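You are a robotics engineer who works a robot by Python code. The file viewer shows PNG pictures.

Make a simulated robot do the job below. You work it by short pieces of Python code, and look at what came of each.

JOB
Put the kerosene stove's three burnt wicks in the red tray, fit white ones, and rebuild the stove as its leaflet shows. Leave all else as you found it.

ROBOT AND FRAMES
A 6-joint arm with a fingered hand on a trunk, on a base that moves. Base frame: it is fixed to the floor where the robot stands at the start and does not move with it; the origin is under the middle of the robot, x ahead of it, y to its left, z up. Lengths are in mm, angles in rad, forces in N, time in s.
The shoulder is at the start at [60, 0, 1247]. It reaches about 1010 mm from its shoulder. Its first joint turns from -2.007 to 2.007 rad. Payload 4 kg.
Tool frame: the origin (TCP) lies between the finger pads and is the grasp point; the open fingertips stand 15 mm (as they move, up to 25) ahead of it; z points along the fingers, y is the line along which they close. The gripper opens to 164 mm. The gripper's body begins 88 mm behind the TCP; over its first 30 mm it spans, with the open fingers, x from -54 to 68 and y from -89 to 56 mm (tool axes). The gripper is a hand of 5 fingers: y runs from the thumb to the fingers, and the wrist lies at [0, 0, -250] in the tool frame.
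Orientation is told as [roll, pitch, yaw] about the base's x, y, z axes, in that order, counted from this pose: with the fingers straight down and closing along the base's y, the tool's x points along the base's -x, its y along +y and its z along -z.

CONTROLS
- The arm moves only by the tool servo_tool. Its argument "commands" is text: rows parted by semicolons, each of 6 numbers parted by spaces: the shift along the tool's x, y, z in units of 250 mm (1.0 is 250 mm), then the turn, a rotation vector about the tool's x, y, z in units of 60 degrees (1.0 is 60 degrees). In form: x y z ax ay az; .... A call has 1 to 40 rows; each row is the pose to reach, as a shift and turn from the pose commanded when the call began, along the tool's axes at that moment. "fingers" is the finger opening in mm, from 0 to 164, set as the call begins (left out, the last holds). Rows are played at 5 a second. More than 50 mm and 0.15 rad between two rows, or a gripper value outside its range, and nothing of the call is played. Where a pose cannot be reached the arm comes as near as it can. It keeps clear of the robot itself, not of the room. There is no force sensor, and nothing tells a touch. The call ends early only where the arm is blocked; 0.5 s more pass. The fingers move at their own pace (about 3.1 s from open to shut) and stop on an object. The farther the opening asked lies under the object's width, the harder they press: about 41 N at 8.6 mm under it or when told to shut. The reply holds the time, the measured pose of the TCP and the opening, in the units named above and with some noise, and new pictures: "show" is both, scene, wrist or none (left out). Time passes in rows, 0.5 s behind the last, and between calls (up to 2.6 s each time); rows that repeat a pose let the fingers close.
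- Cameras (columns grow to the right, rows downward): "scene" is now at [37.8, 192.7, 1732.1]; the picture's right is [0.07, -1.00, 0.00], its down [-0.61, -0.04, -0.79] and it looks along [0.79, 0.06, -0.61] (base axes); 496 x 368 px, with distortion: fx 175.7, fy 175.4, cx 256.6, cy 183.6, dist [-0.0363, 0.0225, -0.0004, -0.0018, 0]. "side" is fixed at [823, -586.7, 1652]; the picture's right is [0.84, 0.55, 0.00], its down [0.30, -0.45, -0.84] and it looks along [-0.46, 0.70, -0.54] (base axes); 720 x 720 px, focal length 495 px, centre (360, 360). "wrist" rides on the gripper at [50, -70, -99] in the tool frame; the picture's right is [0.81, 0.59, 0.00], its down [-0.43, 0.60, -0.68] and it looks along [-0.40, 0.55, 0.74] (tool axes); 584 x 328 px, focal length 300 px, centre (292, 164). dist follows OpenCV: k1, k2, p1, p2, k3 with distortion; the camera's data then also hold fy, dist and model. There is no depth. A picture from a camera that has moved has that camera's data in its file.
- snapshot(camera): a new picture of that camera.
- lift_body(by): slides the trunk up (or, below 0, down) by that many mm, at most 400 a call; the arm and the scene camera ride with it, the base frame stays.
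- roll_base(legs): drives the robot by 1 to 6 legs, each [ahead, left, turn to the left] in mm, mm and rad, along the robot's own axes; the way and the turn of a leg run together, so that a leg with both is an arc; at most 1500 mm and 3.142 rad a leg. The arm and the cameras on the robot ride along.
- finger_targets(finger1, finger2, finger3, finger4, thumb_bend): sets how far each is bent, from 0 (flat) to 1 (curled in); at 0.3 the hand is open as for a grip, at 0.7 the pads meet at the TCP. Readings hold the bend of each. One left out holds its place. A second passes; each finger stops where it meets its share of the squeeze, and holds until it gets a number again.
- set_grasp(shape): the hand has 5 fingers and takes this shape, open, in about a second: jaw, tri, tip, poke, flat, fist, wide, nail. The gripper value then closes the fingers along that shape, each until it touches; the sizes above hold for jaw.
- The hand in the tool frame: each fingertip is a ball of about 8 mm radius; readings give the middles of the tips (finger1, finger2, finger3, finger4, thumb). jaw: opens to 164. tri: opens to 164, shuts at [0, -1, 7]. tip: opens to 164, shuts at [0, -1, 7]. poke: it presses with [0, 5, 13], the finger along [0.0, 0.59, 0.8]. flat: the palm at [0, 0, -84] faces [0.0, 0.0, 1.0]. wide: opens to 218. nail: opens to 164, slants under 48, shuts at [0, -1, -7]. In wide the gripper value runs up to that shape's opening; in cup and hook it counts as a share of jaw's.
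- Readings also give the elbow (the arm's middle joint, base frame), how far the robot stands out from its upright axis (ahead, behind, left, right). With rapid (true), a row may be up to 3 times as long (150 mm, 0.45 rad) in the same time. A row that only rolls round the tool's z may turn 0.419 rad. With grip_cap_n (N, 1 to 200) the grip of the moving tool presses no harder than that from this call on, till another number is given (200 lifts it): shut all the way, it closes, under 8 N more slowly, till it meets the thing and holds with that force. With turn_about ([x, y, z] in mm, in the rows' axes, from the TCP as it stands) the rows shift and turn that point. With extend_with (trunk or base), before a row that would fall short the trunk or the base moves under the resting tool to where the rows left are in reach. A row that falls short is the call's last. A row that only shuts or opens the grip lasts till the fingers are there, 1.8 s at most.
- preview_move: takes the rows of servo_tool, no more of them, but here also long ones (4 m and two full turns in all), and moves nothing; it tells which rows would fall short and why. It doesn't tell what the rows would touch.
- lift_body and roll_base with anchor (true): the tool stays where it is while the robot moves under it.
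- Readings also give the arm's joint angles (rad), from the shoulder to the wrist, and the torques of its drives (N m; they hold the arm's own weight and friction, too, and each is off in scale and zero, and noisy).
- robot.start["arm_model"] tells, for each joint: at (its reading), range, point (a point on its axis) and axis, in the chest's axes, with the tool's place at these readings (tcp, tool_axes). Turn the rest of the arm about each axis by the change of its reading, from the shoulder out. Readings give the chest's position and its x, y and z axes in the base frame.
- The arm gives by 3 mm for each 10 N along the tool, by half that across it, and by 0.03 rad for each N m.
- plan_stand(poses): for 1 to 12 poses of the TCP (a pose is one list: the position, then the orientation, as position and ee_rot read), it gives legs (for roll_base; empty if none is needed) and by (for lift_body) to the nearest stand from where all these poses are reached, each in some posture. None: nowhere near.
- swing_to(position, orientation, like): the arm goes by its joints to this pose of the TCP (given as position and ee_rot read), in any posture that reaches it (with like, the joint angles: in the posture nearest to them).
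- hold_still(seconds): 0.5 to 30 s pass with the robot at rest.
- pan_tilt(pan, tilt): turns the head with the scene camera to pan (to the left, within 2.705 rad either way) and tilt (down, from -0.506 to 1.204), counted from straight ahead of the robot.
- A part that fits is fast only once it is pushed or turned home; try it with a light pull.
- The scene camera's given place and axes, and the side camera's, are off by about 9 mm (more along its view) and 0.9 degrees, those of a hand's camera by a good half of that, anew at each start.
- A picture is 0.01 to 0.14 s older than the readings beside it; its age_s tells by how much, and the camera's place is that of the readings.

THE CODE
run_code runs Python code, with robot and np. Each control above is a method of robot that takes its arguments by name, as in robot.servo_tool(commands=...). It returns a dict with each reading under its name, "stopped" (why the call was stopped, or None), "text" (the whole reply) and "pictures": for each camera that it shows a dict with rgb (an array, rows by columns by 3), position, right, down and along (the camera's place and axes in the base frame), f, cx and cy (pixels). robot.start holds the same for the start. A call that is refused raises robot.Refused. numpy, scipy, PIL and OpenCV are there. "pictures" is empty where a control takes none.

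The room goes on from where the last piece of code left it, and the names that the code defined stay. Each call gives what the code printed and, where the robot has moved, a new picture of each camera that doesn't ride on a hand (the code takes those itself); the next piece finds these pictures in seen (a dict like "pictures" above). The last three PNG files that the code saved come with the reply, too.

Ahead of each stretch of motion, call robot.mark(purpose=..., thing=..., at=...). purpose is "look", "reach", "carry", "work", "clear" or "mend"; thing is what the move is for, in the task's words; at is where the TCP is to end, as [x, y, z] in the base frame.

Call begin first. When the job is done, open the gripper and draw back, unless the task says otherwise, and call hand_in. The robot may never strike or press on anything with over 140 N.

Request:
begin()

```text
The code runs in /workdir/runs/start0.
time: 0.0
position: [431.1, -188.1, 1180.6]
ee_rot: [0.002, -0.001, 0.0]
opening: 164.0
shape: jaw
bend: [0.3, 0.3, 0.3, 0.3, 0.3]
fingertips: [[84.9, -28.5, 7.1], [53.6, 73.2, 6.8], [-52.4, 73.0, 6.9], [-85.4, -28.1, 6.9], [0.5, -90.2, 7.2]]
joint angles: [0.473, 0.019, 0.0, 2.073, 0.0, 1.049, -2.044]
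joint torques: [0.11, -16.78, -0.21, -12.68, 0.07, -0.14, 0.06]
elbow: [100.9, -18.9, 1601.0]
trunk travel left (down, up): [-775.0, 215.0]
robot x, y, heading: [0.7, -3.5, 0.003]
stands out: [527.0, 308.0, 308.0, 308.0]
chest position: [0.4, 0.0, 1246.0]
chest axes: [[1.0, 0.0, -0.0007], [0.0, 1.0, -0.0003], [0.0007, 0.0003, 1.0]]
head pan, tilt: [0.07, 0.654]
at 0 s; pictures: scene, side
```

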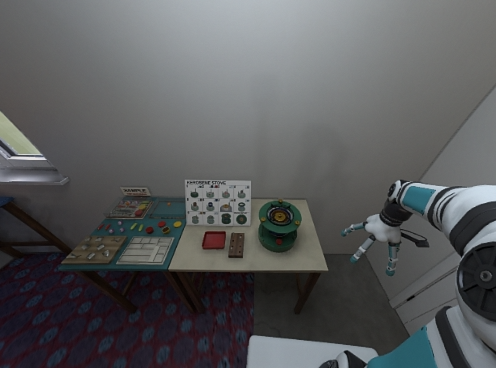

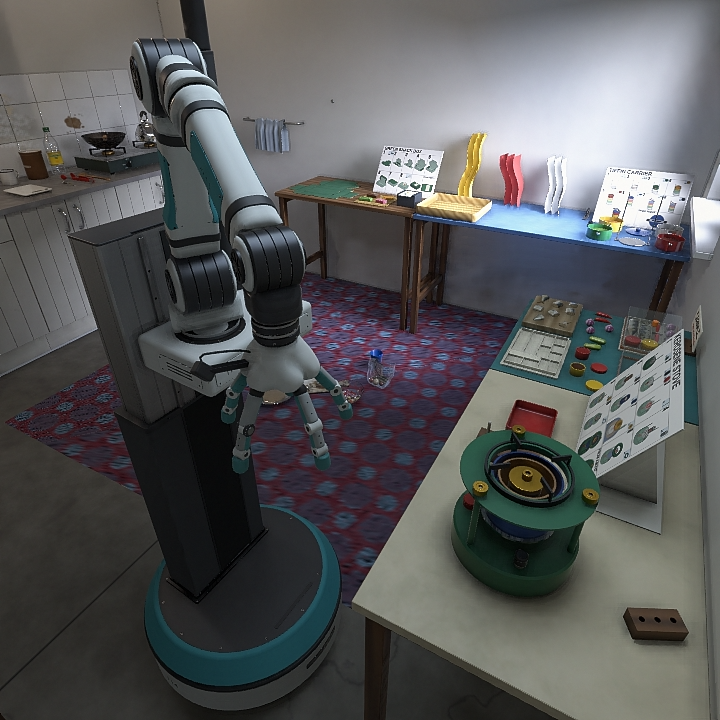

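```python
import numpy as np, cv2
from PIL import Image
print(robot.start.keys())
print(robot.start['text'])
print(robot.start['arm_model'])
for k,v in robot.start['pictures'].items():
    print(k,{a:b for a,b in v.items() if a!='rgb'})
def save(img,name,crop=None,s=1):
    im=Image.fromarray(img)
    if crop: im=im.crop(crop)
    if s!=1: im=im.resize((int(im.width*s),int(im.height*s)),Image.BICUBIC)
    im.save(name)
P=robot.start['pictures']
save(P['scene']['rgb'],'a.png',(160,165,340,285),6)
save(P['side']['rgb'],'b.png',(420,310,720,660),3)
w=robot.snapshot(camera='wrist')
print(w.keys())
save(w['pictures']['wrist']['rgb'],'c.png',None,2)
```

```text
dict_keys(['stopped', 'text', 'time', 'position', 'ee_rot', 'opening', 'shape', 'bend', 'fingertips', 'joint angles', 'joint torques', 'elbow', 'trunk travel left (down, up)', 'robot x, y, heading', 'stands out', 'chest position', 'chest axes', 'head pan, tilt', 'pictures', 'arm_model'])
time: 0.0
position: [431.1, -188.1, 1180.6]
ee_rot: [0.002, -0.001, 0.0]
opening: 164.0
shape: jaw
bend: [0.3, 0.3, 0.3, 0.3, 0.3]
fingertips: [[84.9, -28.5, 7.1], [53.6, 73.2, 6.8], [-52.4, 73.0, 6.9], [-85.4, -28.1, 6.9], [0.5, -90.2, 7.2]]
joint angles: [0.473, 0.019, 0.0, 2.073, 0.0, 1.049, -2.044]
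joint torques: [0.11, -16.78, -0.21, -12.68, 0.07, -0.14, 0.06]
elbow: [100.9, -18.9, 1601.0]
trunk travel left (down, up): [-775.0, 215.0]
robot x, y, heading: [0.7, -3.5, 0.003]
stands out: [527.0, 308.0, 308.0, 308.0]
chest position: [0.4, 0.0, 1246.0]
chest axes: [[1.0, 0.0, -0.0007], [0.0, 1.0, -0.0003], [0.0007, 0.0003, 1.0]]
head pan, tilt: [0.07, 0.654]
{'at': [0.47351, 0.01937, 0.0, 2.07345, -0.00035, 1.04877, -2.04396], 'range': [[-1.95477, 1.95477], [-0.31416, 2.70526], [0.0, 0.0], [0.03491, 2.56563], [-2.86234, 2.86234], [-1.41372, 1.41372], [-3.00197, 3.00197]], 'point': [[59.2, -0.4, -99.6], [59.1, -0.4, 0.4], [60.9, -1.4, 106.2], [99.6, -21.4, 352.3], [216.7, -81.4, 321.6], [428.9, -190.0, 184.7], [428.9, -190.0, 114.7]], 'axis': [[0.0007, 0.0003, -1.0], [0.456, 0.89, 0.0006], [0.0, 0.0, 0.0], [0.456, 0.89, 0.0006], [0.7718, -0.3951, -0.4983], [0.4559, 0.89, 0.0003], [0.0006, 0.0001, -1.0]], 'slides': [False, False, False, False, False, False, False], 'tcp': [429.0, -190.0, -65.3], 'tool_axes': [[-1.0, 0.0002, -0.0006], [0.0002, 1.0, 0.0001], [0.0006, 0.0001, -1.0]]}
scene {'position': array([  37.8,  192.7, 1732.1]), 'right': array([ 6.950e-02, -9.976e-01,  3.000e-04]), 'down': array([-0.6078, -0.0426, -0.7929]), 'along': array([ 0.791 ,  0.055 , -0.6093]), 'f': 175.7, 'cx': 256.6, 'cy': 183.6, 'fy': 175.4, 'dist': array([-0.0363,  0.0225, -0.0004, -0.0018,  0.    ]), 'model': 'radial', 'age_s': 0.043}
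wrist {'position': array([ 380.1, -259. , 1278.1]), 'right': array([-0.8092,  0.5876, -0.    ]), 'down': array([0.4327, 0.5962, 0.6763]), 'along': array([ 0.3974,  0.5472, -0.7366]), 'f': 300.0, 'cx': 292.0, 'cy': 164.0, 'age_s': 0.019}
side {'position': array([ 823. , -586.7, 1652. ]), 'right': array([0.837 , 0.5472, 0.    ]), 'down': array([ 0.2963, -0.4533, -0.8407]), 'along': array([-0.46  ,  0.7036, -0.5415]), 'f': 494.8, 'cx': 360.0, 'cy': 360.0, 'age_s': 0.041}
dict_keys(['stopped', 'text', 'taken', 'pictures'])
at 0 s; pictures: a.png, b.png, c.png
```

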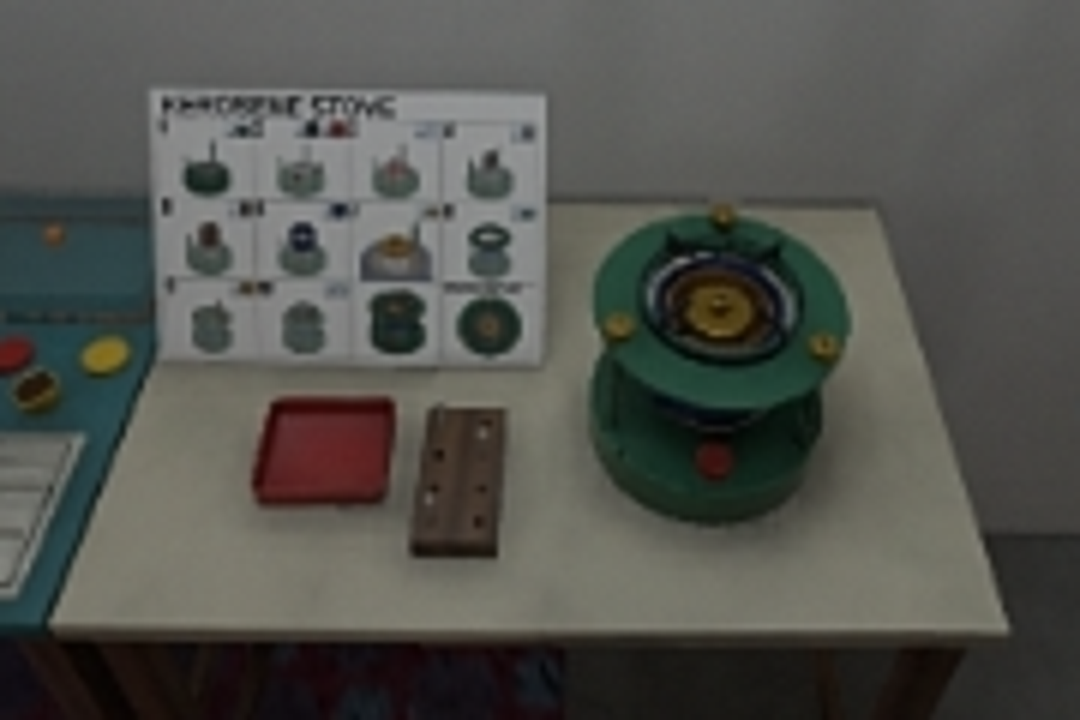

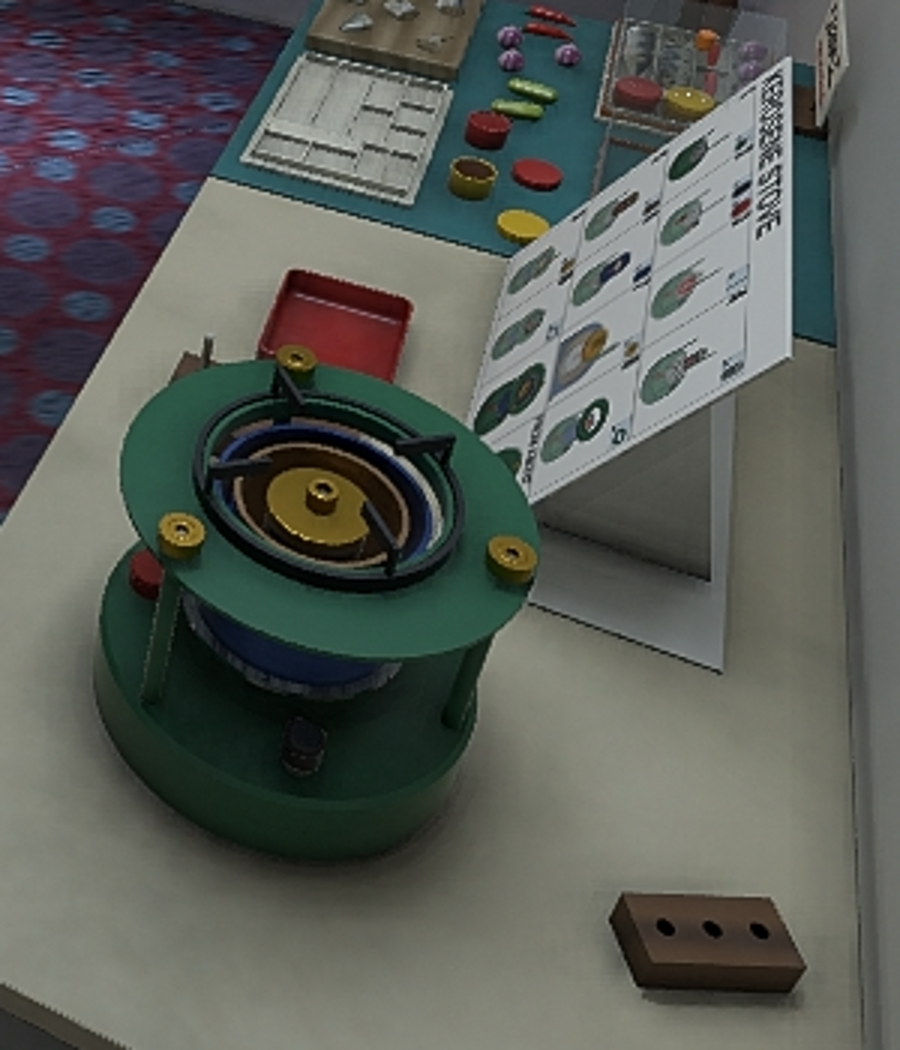

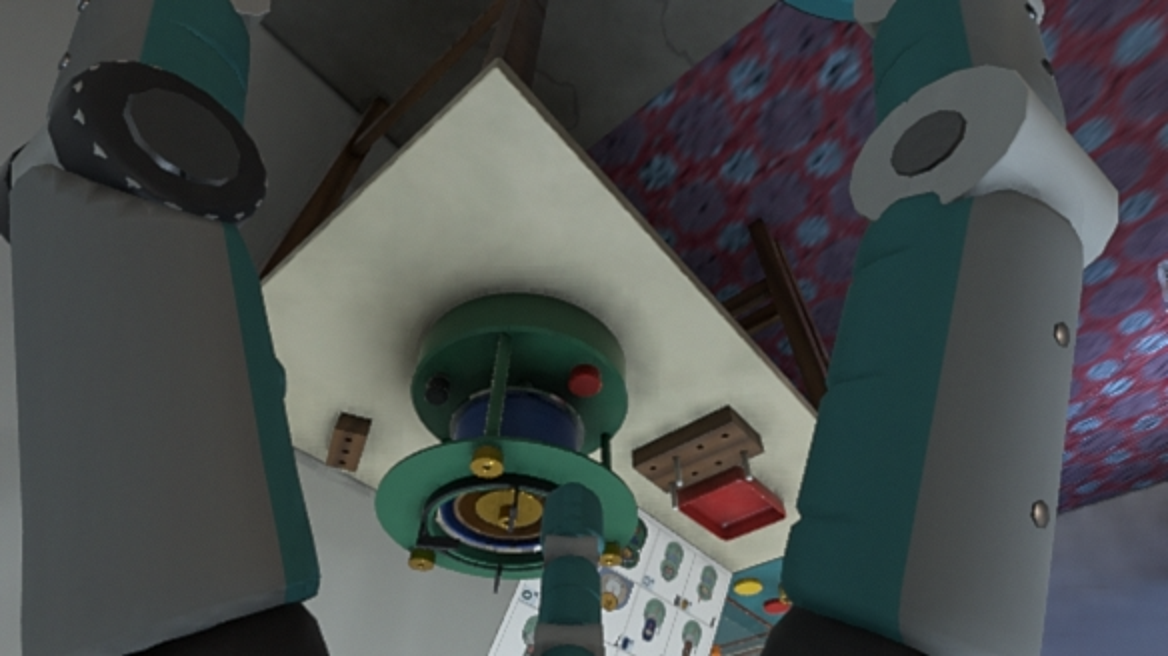

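```python
from scipy.spatial.transform import Rotation as Rot
np.set_printoptions(precision=3,suppress=True,linewidth=150)
def snap(cam,n=1):
    acc=[];ps=[]
    for i in range(n):
        p=robot.snapshot(camera=cam)['pictures'][cam]; acc.append(p['rgb'].astype(float)); ps.append(p)
    p=dict(p); p['rgb']=np.clip(np.mean(acc,0)+.5,0,255).astype(np.uint8)
    for k in('position','right','down','along'): p[k]=np.mean([q[k] for q in ps],0)
    return p
def Kd(p):
    K=np.array([[p['f'],0,p['cx']],[0,p.get('fy',p['f']),p['cy']],[0,0,1.]])
    return K,np.array(p.get('dist',np.zeros(5)),float)
def Rc(p):
    R=np.array([p['right'],p['down'],p['along']],float)
    u,s,vt=np.linalg.svd(R); return u@vt
def proj(p,X):
    X=np.atleast_2d(np.array(X,float)); K,d=Kd(p)
    Xc=(X-p['position'])@Rc(p).T
    uv,_=cv2.projectPoints(Xc,np.zeros(3),np.zeros(3),K,d)
    return uv[:,0]
def ray(p,uv):
    K,d=Kd(p)
    n=cv2.undistortPoints(np.array([[uv]],float),K,d)[0,0]
    v=Rc(p).T@np.array([n[0],n[1],1.]); return v/np.linalg.norm(v)
def onz(p,uv,z):
    v=ray(p,uv); return p['position']+v*(z-p['position'][2])/v[2]
def tri(*obs):
    A=np.zeros((3,3));b=np.zeros(3)
    for p,uv in obs:
        v=ray(p,uv);M=np.eye(3)-np.outer(v,v);A+=M;b+=M@p['position']
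    X=np.linalg.solve(A,b)
    return X,[np.round(proj(p,X)[0]-uv,1) for p,uv in obs]
S0=snap('side',8);C0=snap('scene',8);W0=snap('wrist',8)
src=np.float32([[420+515/3,310+256/3],[420+790/3,310+57/3],[420+792/3,310+358/3],[420+440/3,310+548/3]])
dst=np.float32([[0,800],[0,0],[1150,0],[1150,800]])
H=cv2.getPerspectiveTransform(src,dst)
save(cv2.warpPerspective(S0['rgb'],H,(1150,800),flags=cv2.INTER_CUBIC),'a.png')
save(C0['rgb'],'b.png',(180,175,260,230),14)
for nm,a,b in [('nutR(front)',(160+825/6,165+345/6),(420+181/3,310+530/3)),('nutL',(160+620/6,165+325/6),(420+296/3,310+357/3)),('nutBack',(160+722/6,165+214/6),(420+512/3,310+555/3)),('centre',(160+720/6,165+300/6),(420+322/3,310+488/3)),('tablecorner',(160+1008/6,165+630/6),(352,603)),('tablecornerL',(160+52/6,165+622/6),(420+212/3,310+178/3))]:
    print(nm,tri((C0,np.array(a)-.5),(S0,np.array(b)-.5)))
```

```text
nutR(front) (array([ 665.437,   23.758, 1006.948]), [array([-0.5, -0.7]), array([-2.3,  1.1])])
nutL (array([ 673.402,  205.007, 1009.885]), [array([-0.4, -0.6]), array([-1.6,  0.9])])
nutBack (array([ 829.093,  108.313, 1007.149]), [array([-0.3, -0.5]), array([-1.9,  1.1])])
centre (array([722.002, 112.979, 996.177]), [array([-0.3, -0.5]), array([-1.7,  0.9])])
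tablecorner (array([ 524.931, -159.627,  789.035]), [array([-0., -0.]), array([-0.1,  0. ])])
tablecornerL (array([465.377, 696.568, 802.383]), [array([0.1, 0.2]), array([ 0.3, -0.2])])
at 0 s; pictures: a.png, b.png
```

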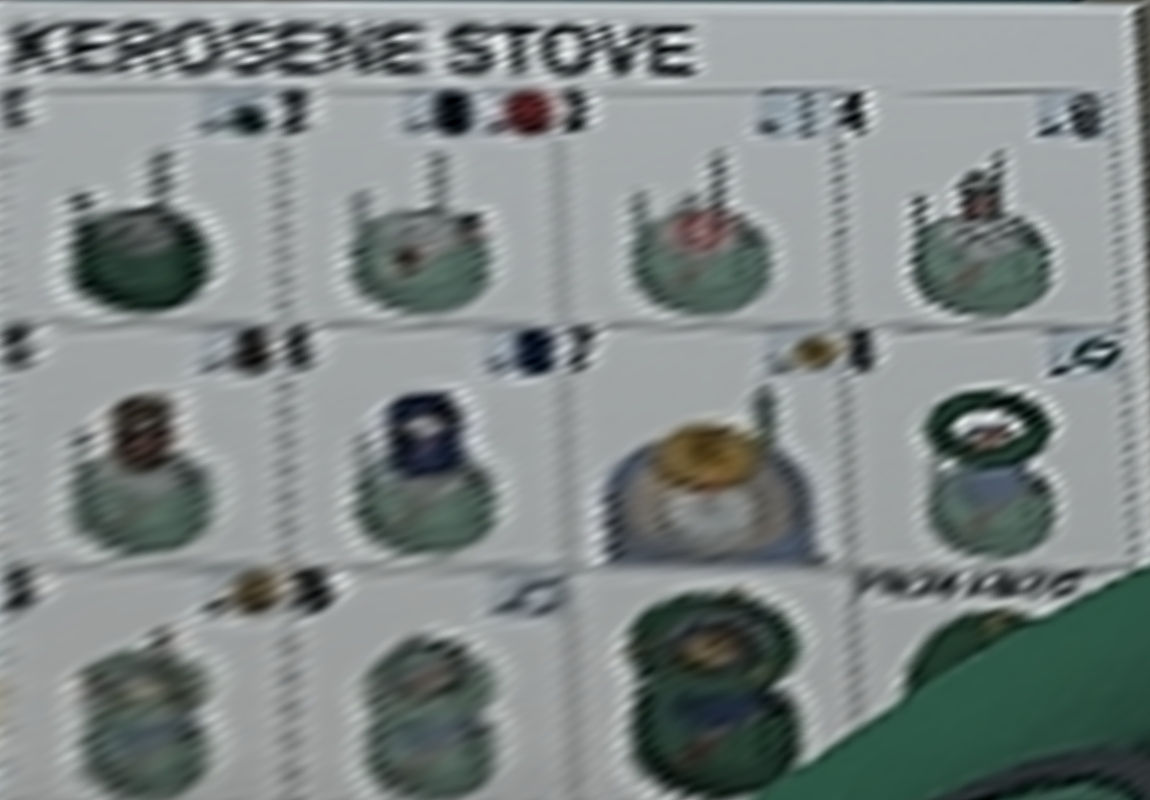

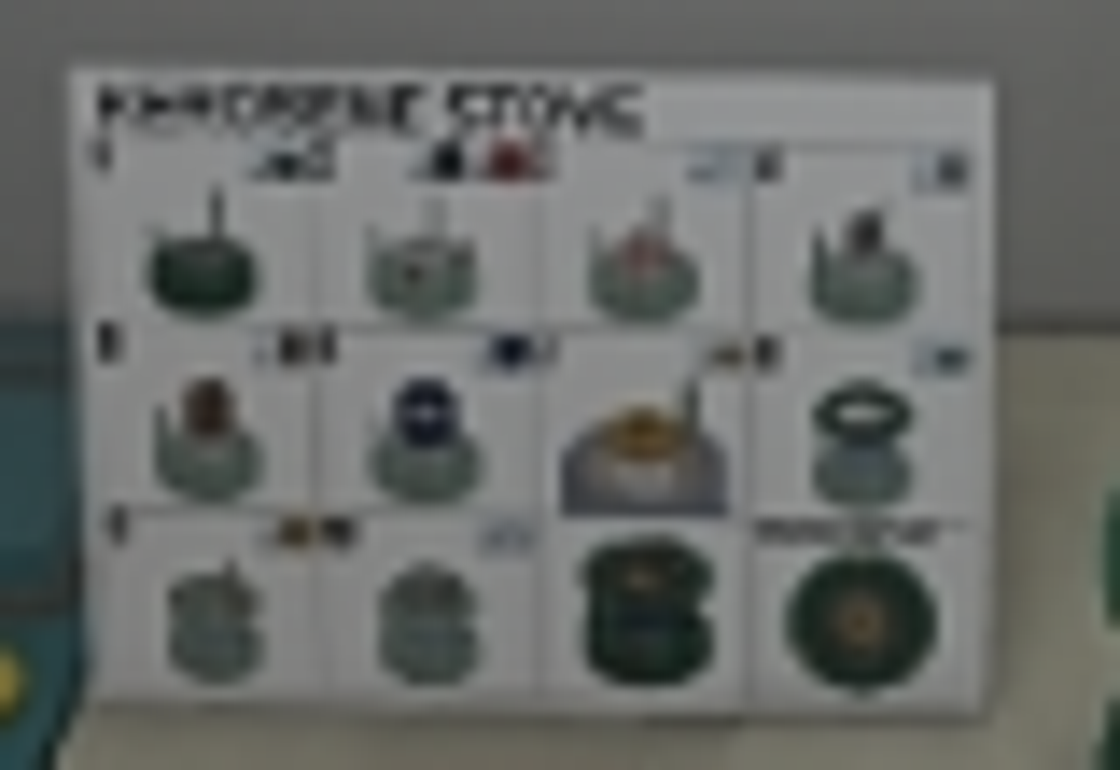

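```python
def ortho(p,z,xr=(420,1050),yr=(-250,780),s=1.0,grid=100):
    xs=np.arange(xr[1],xr[0],-1/s);ys=np.arange(yr[1],yr[0],-1/s)
    X,Y=np.meshgrid(xs,ys,indexing='ij')
    Pn=np.stack([X,Y,np.full_like(X,z)],-1).reshape(-1,3)
    Xc=(Pn-p['position'])@Rc(p).T
    K,d=Kd(p); x=Xc[:,0]/Xc[:,2];y=Xc[:,1]/Xc[:,2];r2=x*x+y*y
    k=1+d[0]*r2+d[1]*r2*r2
    xd=x*k+2*d[2]*x*y+d[3]*(r2+2*x*x);yd=y*k+d[2]*(r2+2*y*y)+2*d[3]*x*y
    u=(xd*K[0,0]+K[0,2]);v=(yd*K[1,1]+K[1,2]);u[Xc[:,2]<1]=-9
    im=cv2.remap(p['rgb'],u.reshape(X.shape).astype(np.float32),v.reshape(X.shape).astype(np.float32),cv2.INTER_CUBIC)
    if grid:
        for gx in np.arange(np.ceil(xr[0]/grid)*grid,xr[1],grid):
            r=int(round((xr[1]-gx)*s));ov=im.copy();cv2.line(ov,(0,r),(im.shape[1],r),(255,255,0),1);im=cv2.addWeighted(ov,.4,im,.6,0);cv2.putText(im,'%d'%gx,(2,r-2),0,.4,(255,255,0),1)
        for gy in np.arange(np.ceil(yr[0]/grid)*grid,yr[1],grid):
            c=int(round((yr[1]-gy)*s));ov=im.copy();cv2.line(ov,(c,0),(c,im.shape[0]),(255,255,0),1);im=cv2.addWeighted(ov,.4,im,.6,0);cv2.putText(im,'%d'%gy,(c+2,12),0,.4,(255,255,0),1)
    return im
save(ortho(S0,795),'a.png');save(ortho(C0,795),'b.png');save(ortho(W0,795),'c.png')
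print(tri((C0,np.array((160+1008/6,165+630/6))-.5),(S0,np.array((352,603))-.5),(W0,np.array((249,30.5))-.5)))
print(tri((C0,np.array((160+825/6,165+345/6))-.5),(S0,np.array((420+181/3,310+530/3))-.5),(W0,np.array((243,231))-.5)))
```

```text
(array([ 527.486, -162.6  ,  789.593]), [array([ 0.4, -0.5]), array([0.1, 1.9]), array([3.6, 0.8])])
(array([ 669.082,   19.495, 1005.392]), [array([ 0.2, -1. ]), array([-1.4,  4.1]), array([4.5, 1.8])])
at 0 s; pictures: a.png, b.png, c.png
```

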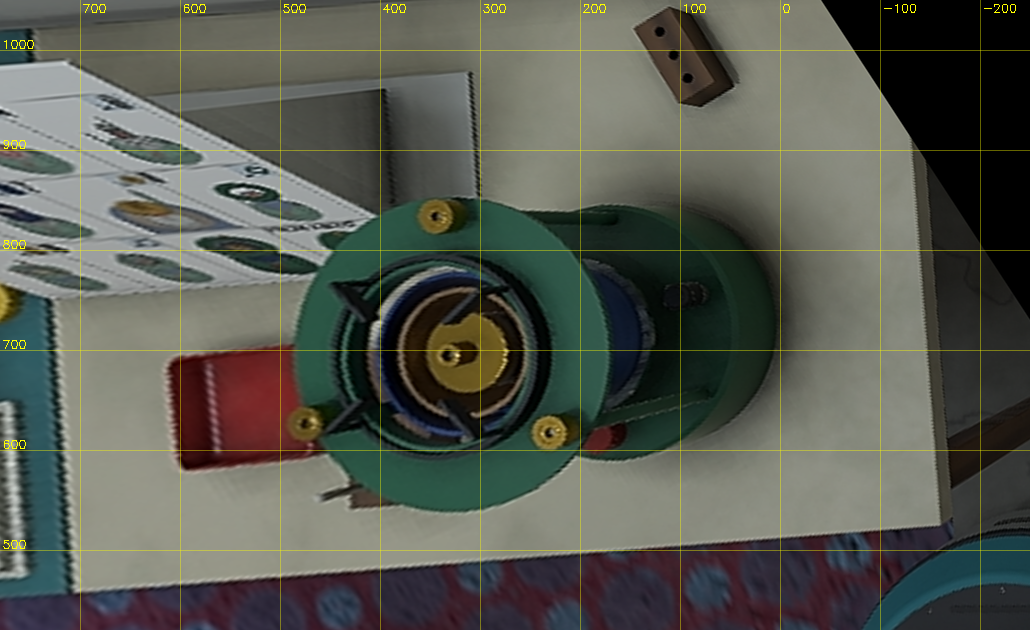

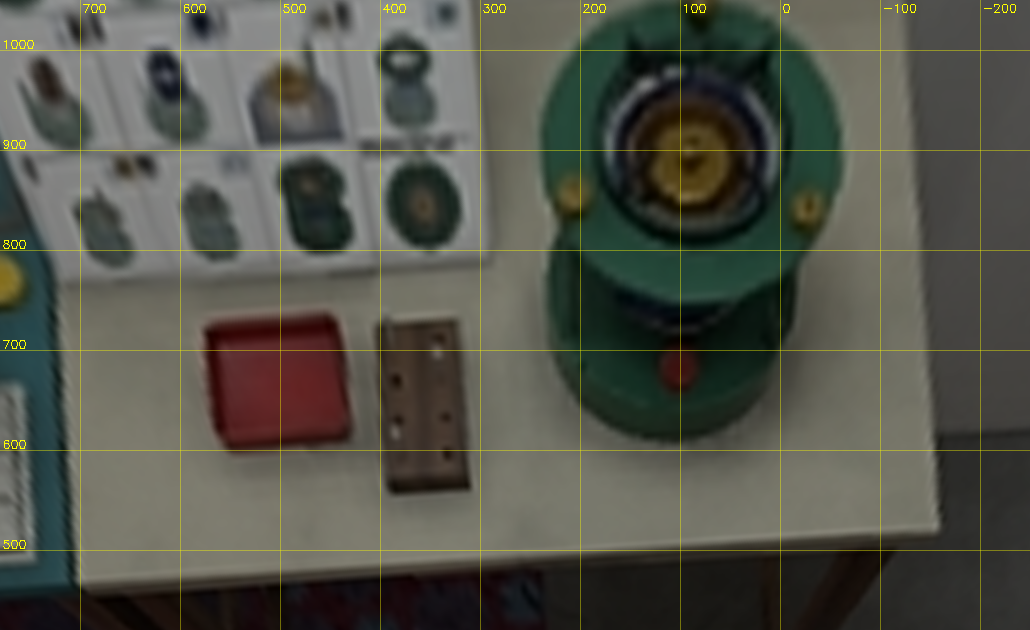

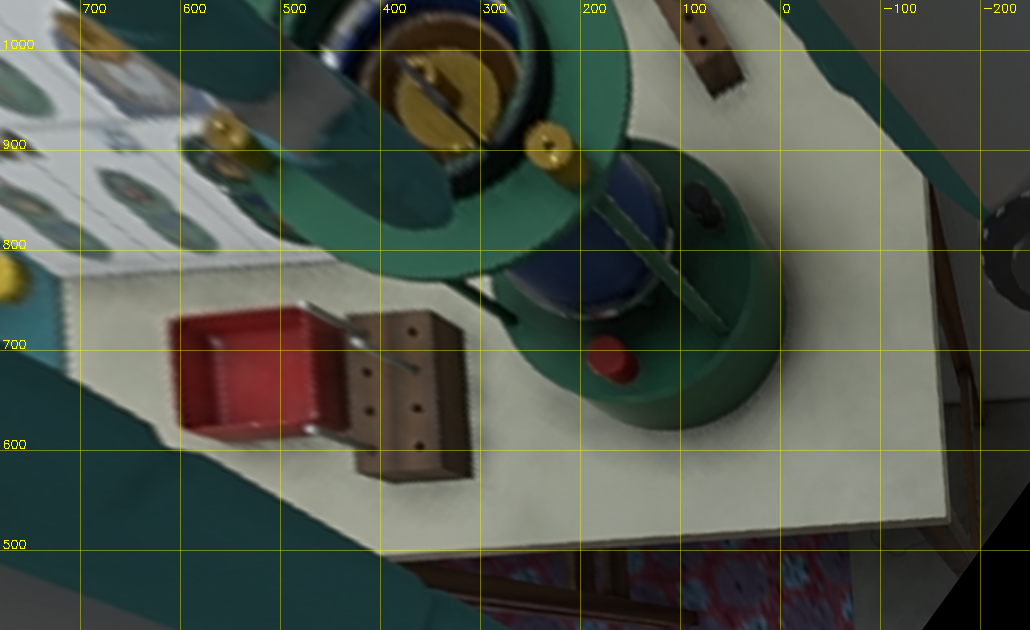

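```python
def sc(u,v): return np.array((180+u/14-.5,175+v/14-.5))
def sd(u,v): return np.array((420+u/3-.5,310+v/3-.5))
print('TL',tri((C0,sc(70,66)),(S0,sd(790,57))))
print('TR',tri((C0,sc(995,78)),(S0,sd(792,358))))
print('BL',tri((C0,sc(100,700)),(S0,sd(508,260))))
R0=np.diag([-1.,1,-1])
def Rof(rpy): return Rot.from_euler('xyz',rpy).as_matrix()@R0
def rpyof(R): return Rot.from_matrix(R@R0.T).as_euler('xyz')
def Ry(yawdeg): return Rof([0,0,np.radians(yawdeg)])
r=robot.plan_stand(poses=[[725,115,1150,0,0,-1],[830,110,1010,0,0,-1],[930,-50,810,0,0,-1],[655,500,850,0,0,-1],[560,-90,810,0,0,-1],[540,620,810,0,0,-1],[550,200,810,0,0,-1]])
print(r['text'])
save(S0['rgb'],'a.png',(440,410,620,610),5)
save(W0['rgb'],'b.png',(150,130,410,310),4)
```

```text
TL (array([ 904.126,  712.465, 1072.462]), [array([0.1, 0.4]), array([ 0.8, -0.8])])
TR (array([ 935.513,  294.31 , 1069.016]), [array([-0.1, -0.3]), array([-0.9,  0.6])])
BL (array([752.857, 703.98 , 812.   ]), [array([0.2, 0.4]), array([ 0.8, -0.6])])
legs: [[225.0, 75.0, 0.0]]
by: -100.0
at 0 s; pictures: scene, side, a.png, b.png
```

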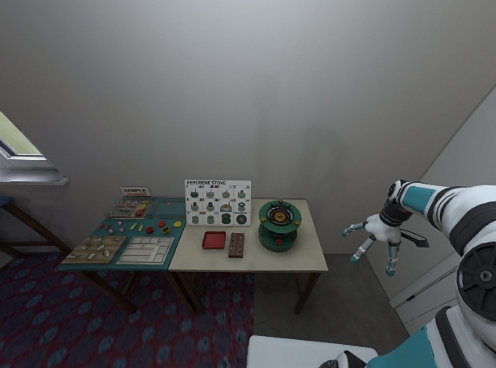

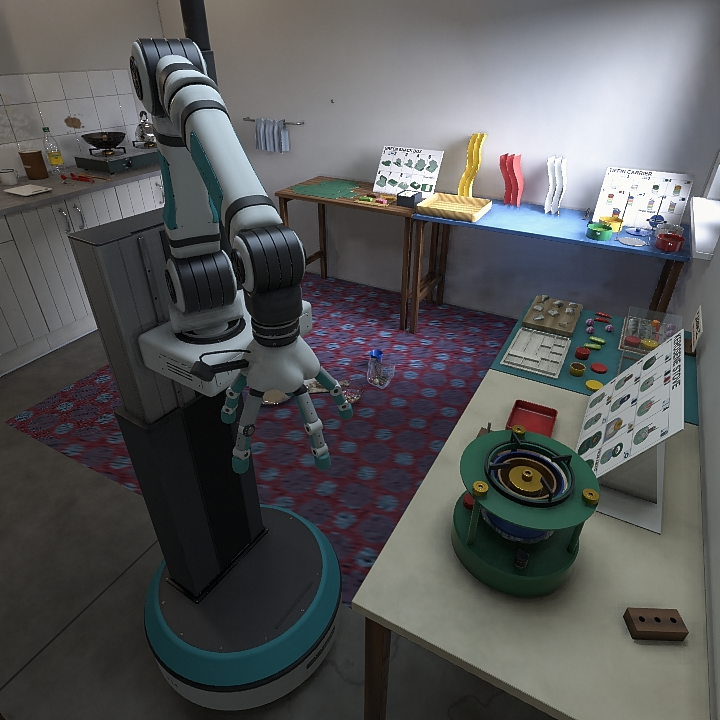

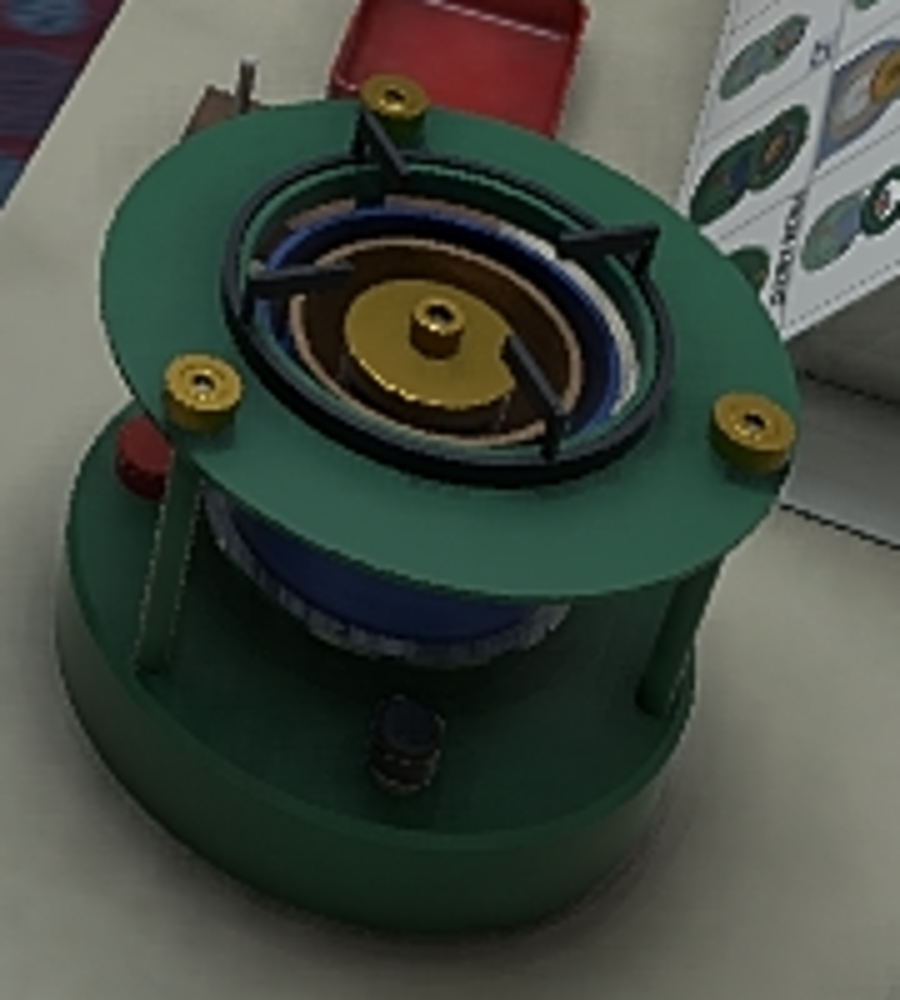

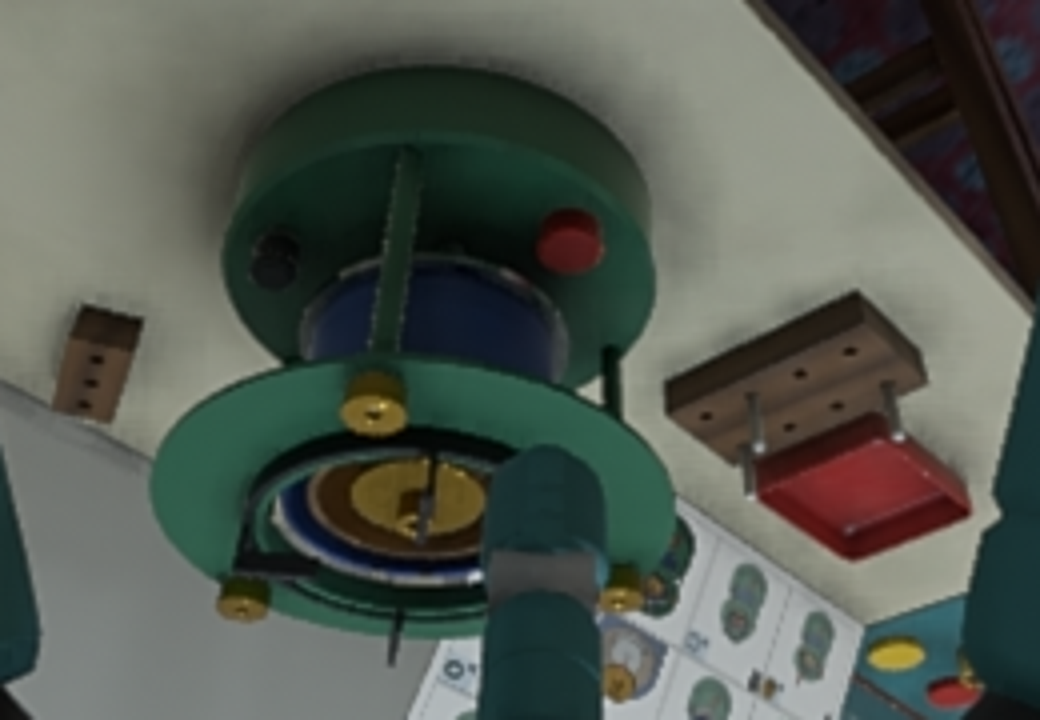

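```python
robot.mark(purpose='reach',thing='kerosene stove',at=[631,-98,1180])
r=robot.roll_base(legs=[[200,95,0]])
print(r['text'])
```

```text
time: 2.2
position: [632.1, -96.2, 1181.0]
ee_rot: [0.0, 0.001, 0.0]
opening: 164.0
shape: jaw
bend: [0.3, 0.3, 0.3, 0.3, 0.3]
fingertips: [[84.9, -28.5, 7.1], [53.6, 73.2, 6.8], [-52.4, 73.0, 6.9], [-85.4, -28.1, 6.9], [0.5, -90.2, 7.2]]
joint angles: [0.473, 0.021, 0.0, 2.073, -0.002, 1.049, -2.042]
joint torques: [0.58, -17.69, -0.21, -11.97, 0.04, -0.23, -0.03]
elbow: [301.3, 71.7, 1598.6]
trunk travel left (down, up): [-775.0, 215.0]
robot x, y, heading: [201.0, 95.0, -0.003]
stands out: [528.0, 340.0, 308.0, 308.0]
chest position: [203.1, 94.5, 1245.9]
chest axes: [[1.0, 0.0, -0.001], [0.0, 1.0, -0.0004], [0.001, 0.0004, 1.0]]
head pan, tilt: [0.07, 0.654]
at 2 s; pictures: scene, side
```

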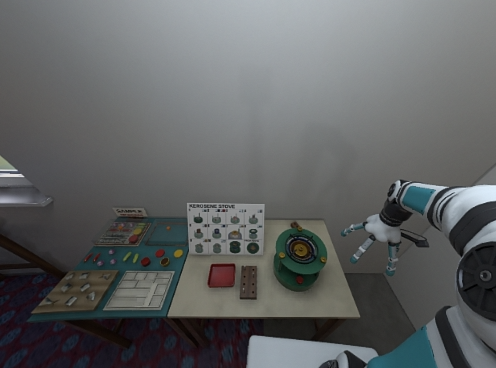

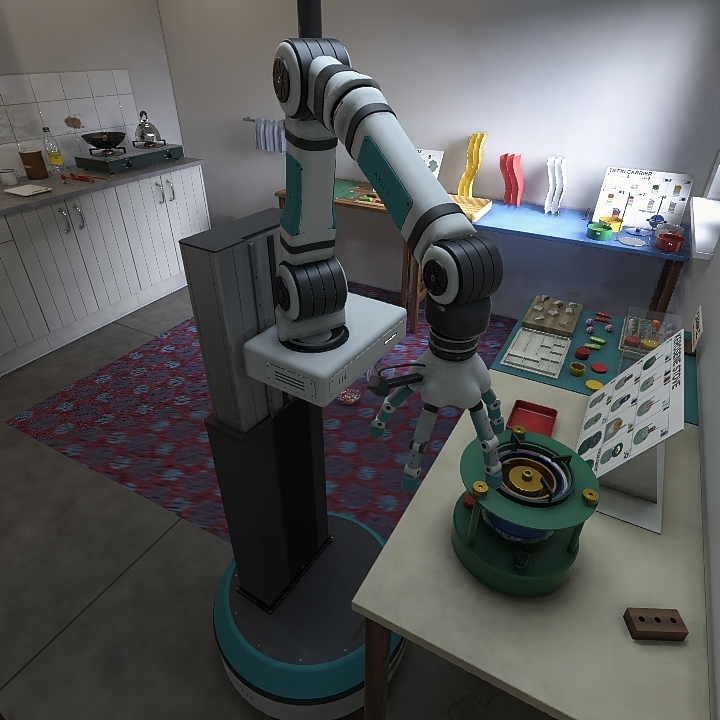

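```python
from scipy.spatial.transform import Slerp
CMD={'p':np.array([632.0,-96.2,1181.0]),'R':Rof([0,0,0])}
LOG=[];PICS={}
def meas(r): return np.array(r['position'],float),Rof(r['ee_rot'])
def plan(wps,v=42,w=0.135,rad=40,ramp=True,vend=None):
    pts=[(CMD['p'].copy(),CMD['R'].copy())]
    for a in wps:
        if isinstance(a,tuple): p,R=a
        else: p,R=a,None
        p=pts[-1][0] if p is None else np.array(p,float)
        R=pts[-1][1] if R is None else (Ry(R) if np.isscalar(R) else R)
        pts.append((p,R))
    n=len(pts);Pp=np.array([a[0] for a in pts]);sl=Slerp(np.arange(n),Rot.from_matrix([a[1] for a in pts]))
    t=np.linspace(0,n-1,200*(n-1)+1)
    X=np.stack([np.interp(t,np.arange(n),Pp[:,k]) for k in range(3)],1)
    for i in range(1,n-1):
        la=np.linalg.norm(Pp[i]-Pp[i-1]);lb=np.linalg.norm(Pp[i+1]-Pp[i])
        ri=rad[i-1] if isinstance(rad,(list,tuple)) else rad
        if min(la,lb)<1e-6 or ri<=0: continue
        fa=min(ri/la,.5);fb=min(ri/lb,.5)
        A=Pp[i]+(Pp[i-1]-Pp[i])*fa;B=Pp[i]+(Pp[i+1]-Pp[i])*fb
        m=(t>=i-fa)&(t<=i+fb);u=np.where(t[m]<i,(t[m]-(i-fa))/fa*.5,.5+(t[m]-i)/fb*.5)[:,None]
        X[m]=(1-u)**2*A+2*u*(1-u)*Pp[i]+u*u*B
    Rs=sl(t)
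    dl=np.linalg.norm(np.diff(X,axis=0),axis=1);da=(Rs[:-1].inv()*Rs[1:]).magnitude()
    vs=np.array(v,float)[np.minimum(t[:-1].astype(int),n-2)] if isinstance(v,(list,tuple)) else v
    s=np.r_[0,np.cumsum(np.maximum(dl/vs,da/w)+1e-9)];T=s[-1]
    if T<=1.0 or not ramp: N=max(1,int(np.ceil(T-1e-4)));st=np.ones(N)
    else:
        N=2
        while True:
            st=np.ones(N);st[0]=.55;st[-1]=.4
            if N>3: st[-2]=.8
            if st.sum()>=T: break
            N+=1
    ss=np.cumsum(st)/st.sum()*T;tt=np.clip(np.interp(ss,s,t),0,n-1)
    Xo=np.stack([np.interp(tt,t,X[:,k]) for k in range(3)],1)
    return list(zip(Xo,sl(tt).as_matrix()))
def rows_of(poses):
    out=[]
    for p,R in poses:
        d=CMD['R'].T@(p-CMD['p'])/250;a=Rot.from_matrix(CMD['R'].T@R).as_rotvec()/np.radians(60)
        out.append(' '.join('%.5f'%x for x in np.r_[d,a]))
    return '; '.join(out)
def brief(r):
    p,R=meas(r)
    print('t',r['time'],'pos',p,'err',p-CMD['p'],'rpy',np.degrees(r['ee_rot']).round(1),'open',r['opening'],'stop',r['stopped'],'\n   tq',r['joint torques'],'q',r['joint angles'],'chestz',r['chest position'][2])
def play(poses,fingers=None,cap=None,quiet=False,**kw):
    global last
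    for i in range(0,len(poses),40):
        ch=poses[i:i+40];a=dict(commands=rows_of(ch),**kw)
        if fingers is not None and i==0: a['fingers']=float(fingers)
        if cap is not None and i==0: a['grip_cap_n']=float(cap)
        r=robot.servo_tool(**a);last=r;LOG.append((ch[-1],{k:v for k,v in r.items() if k!='pictures'}))
        if r['stopped']:
            print('STOPPED',r['text']);CMD['p'],CMD['R']=meas(r);return r
        CMD['p'],CMD['R']=ch[-1][0].copy(),ch[-1][1].copy()
    if not quiet: brief(r)
    return r
def go(*wps,fingers=None,cap=None,hold=0,quiet=False,**kw):
    ps=plan(wps,**kw);ps+= [ps[-1]]*hold
    return play(ps,fingers,cap,quiet)
def prev(*wps,**kw):
    print(robot.preview_move(commands=rows_of(plan(wps,**kw)[:40]))['text'])
def wsnap(name,n=4):
    p=snap('wrist',n);p['cmd']=(CMD['p'].copy(),CMD['R'].copy());p['meas']=meas(last);p['tips']=np.array(last['fingertips']);PICS[name]=p;return p
last=r
PICS['W0']=W0;C1=snap('scene',8);W1=wsnap('W1',6)
save(W1['rgb'],'a.png',None,2)
prev(([660,110,1130],-25),([700,490,1075],-50))
robot.mark(purpose='look',thing='leaflet',at=[660,110,1120])
r=go(([660,110,1120],-25))
W2=wsnap('W2',6);save(W2['rgb'],'b.png',None,2)
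```

```text
every row is in reach
fingertips at the last pose, as now bent (base frame): [[622.0, 537.0, 1068.0], [720.0, 578.0, 1068.0], [788.0, 497.0, 1067.0], [732.0, 407.0, 1068.0], [629.0, 432.0, 1068.0]]
t 4.6 pos [ 659.7  110.1 1119.7] err [-0.3  0.1 -0.3] rpy [  0.    0.3 -24.8] open 164.0 stop None 
   tq [0.29, -17.38, -0.57, -10.95, 0.16, -0.13, -0.04] q [-0.035, 0.066, 0.0, 2.192, 0.005, 0.887, -1.105] chestz 1246.6
at 5 s; pictures: scene, side, a.png, b.png
```

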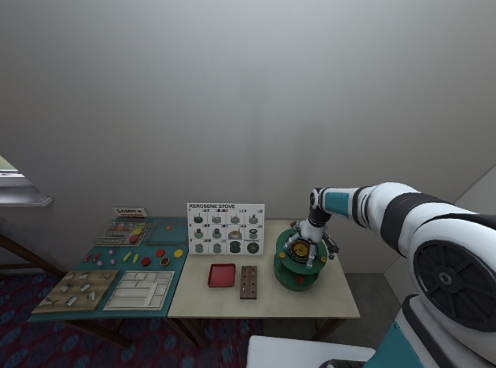

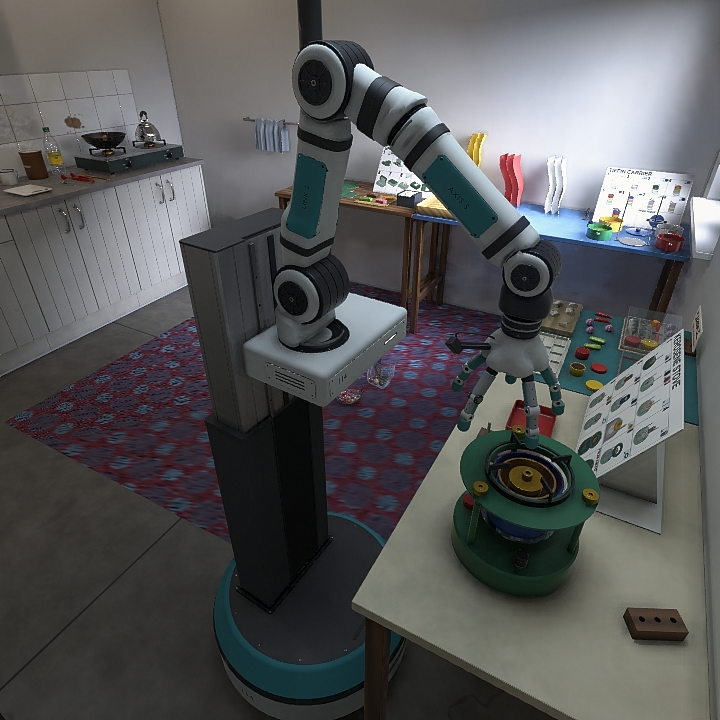

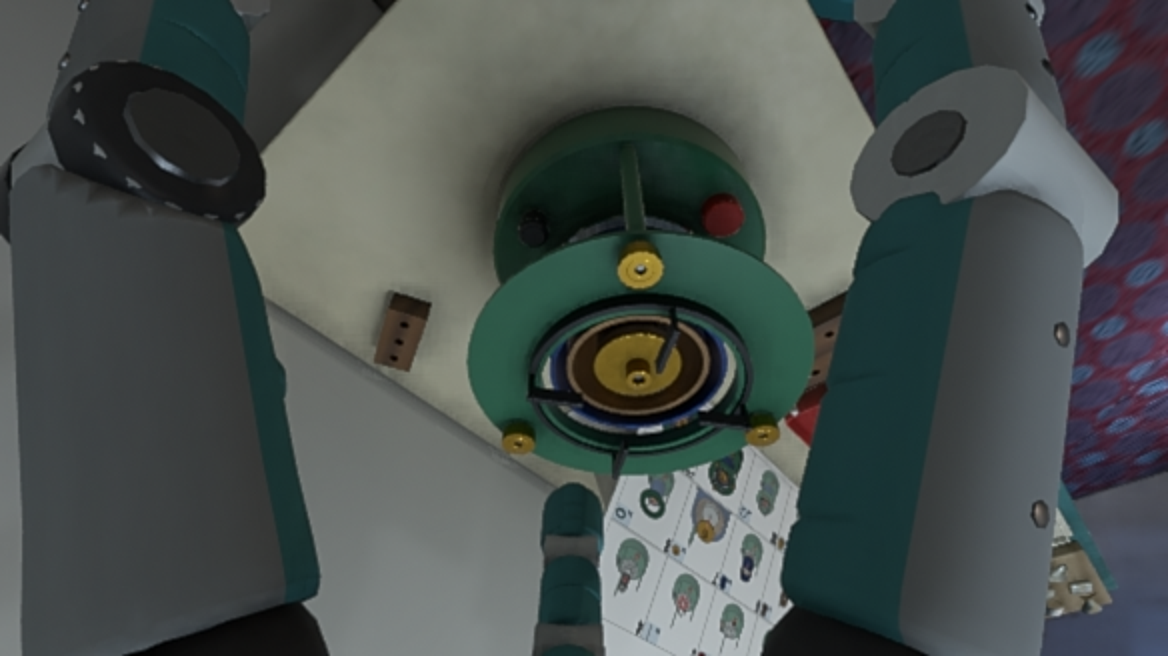

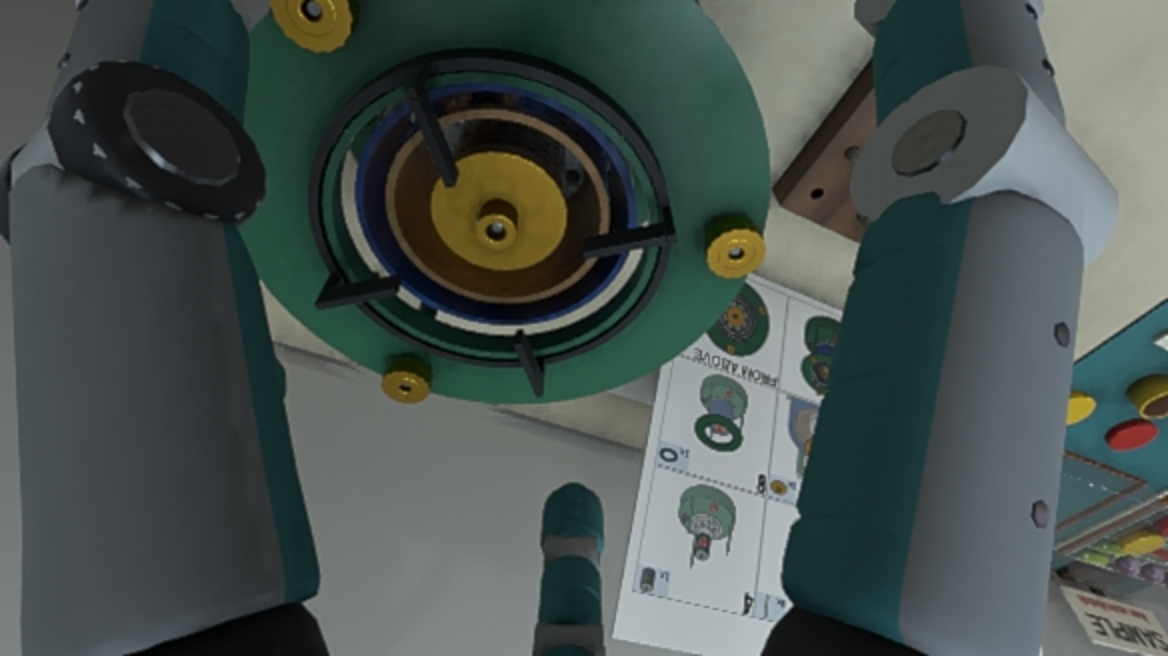

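```python
robot.mark(purpose='look',thing='leaflet',at=[745,410,1035])
r=go(([720,310,1100],-42),([745,410,1035],-50),rad=70)
W3=wsnap('W3',8);save(W3['rgb'][::-1,::-1].copy(),'a.png',(140,0,480,328),3.5)
```

```text
t 7.1 pos [ 744.1  408.3 1034.4] err [-0.9 -1.7 -0.6] rpy [ -0.4  -0.1 -49.9] open 164.0 stop None 
   tq [-0.02, -30.85, -0.29, -11.04, 0.09, -0.02, 0.03] q [-0.578, 0.621, 0.0, 1.632, 0.0, 0.892, -0.12] chestz 1246.8
at 7 s; pictures: scene, side, a.png
```

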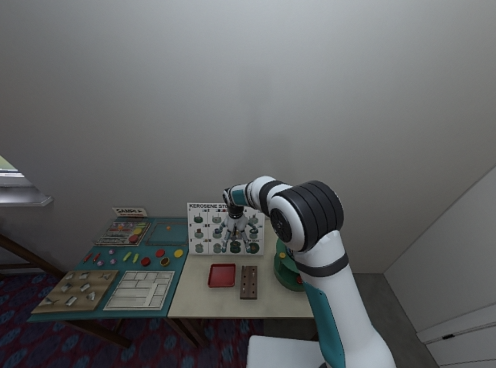

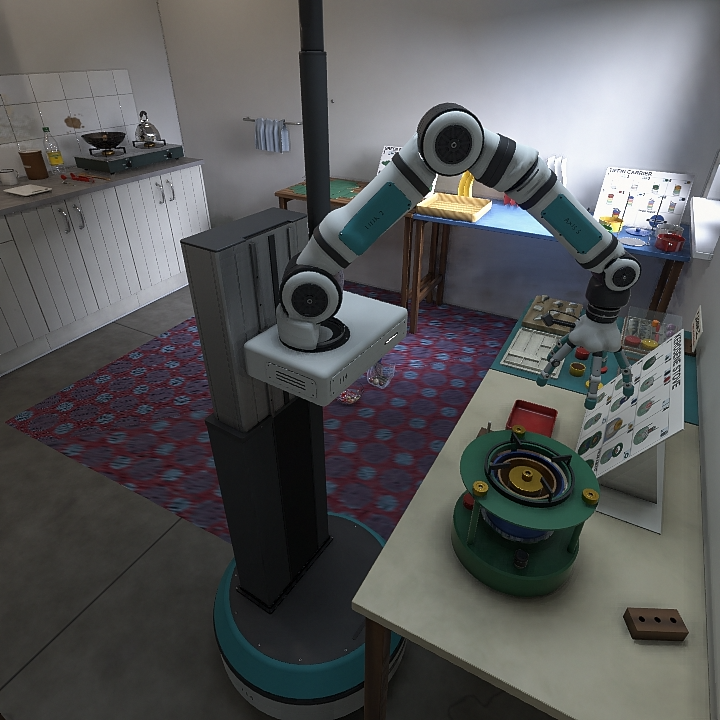

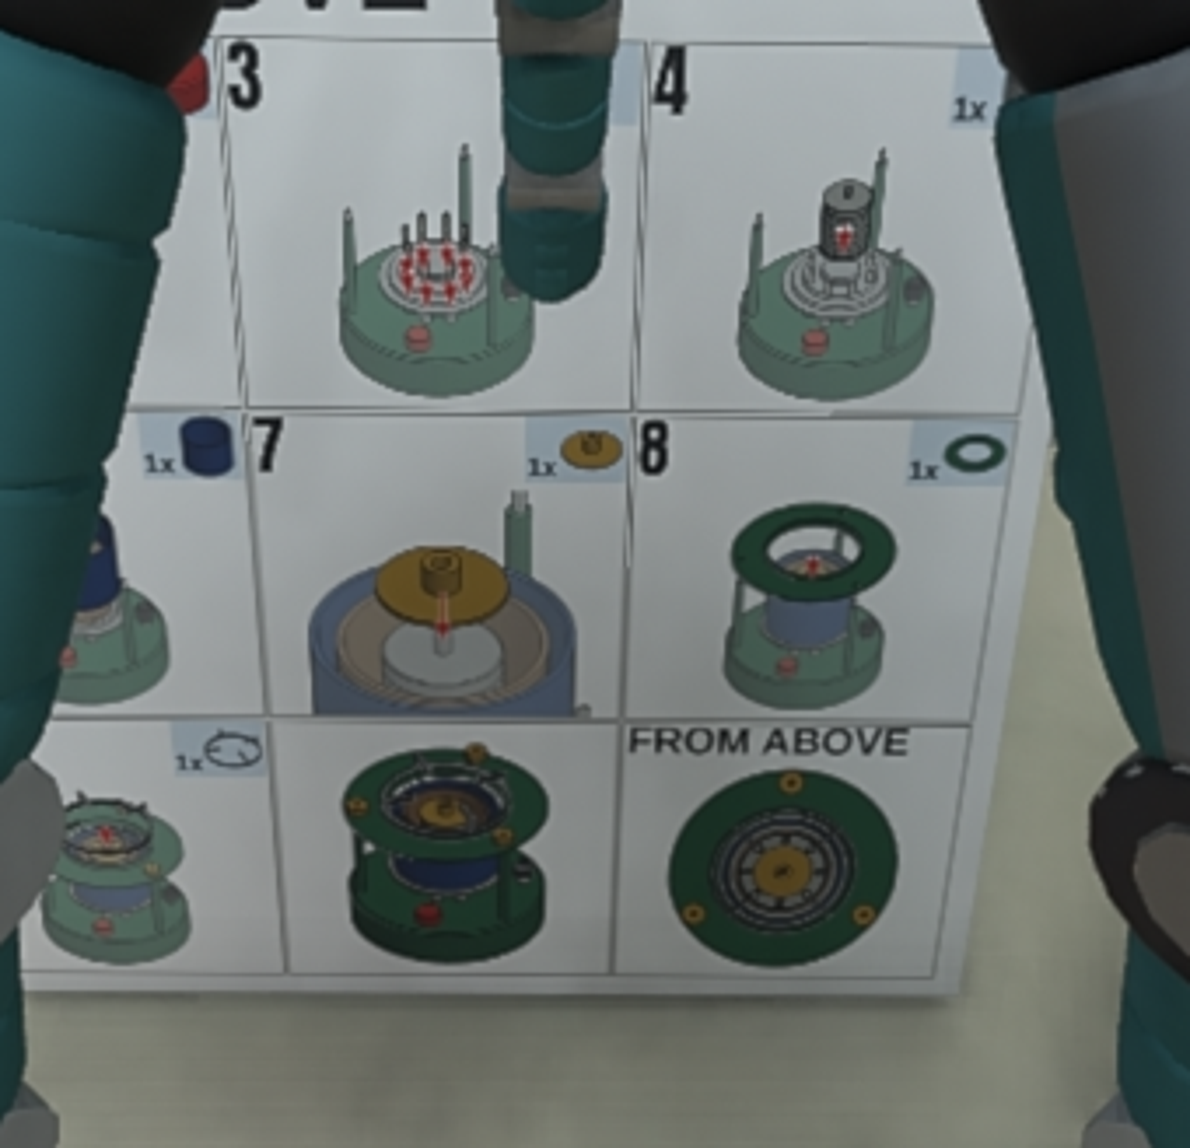

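```python
robot.mark(purpose='look',thing='leaflet',at=[733,590,1035])
r=go([733,590,1035])
W4=wsnap('W4',8);save(W4['rgb'][::-1,::-1].copy(),'a.png',(140,0,480,328),3.5)
save(W3['rgb'][::-1,::-1].copy(),'b.png',(220,20,420,130),6)
save(W3['rgb'][::-1,::-1].copy(),'c.png',(220,200,420,290),6)
```

```text
t 8.6 pos [ 732.9  590.7 1033. ] err [-0.1  0.7 -2. ] rpy [ -0.5  -0.1 -49.9] open 164.0 stop None 
   tq [0.64, -38.01, -0.56, -12.42, 0.23, -0.13, 0.0] q [-0.812, 0.916, 0.0, 1.115, 0.0, 1.114, 0.112] chestz 1247.2
at 9 s; pictures: scene, side, a.png, b.png, c.png
```

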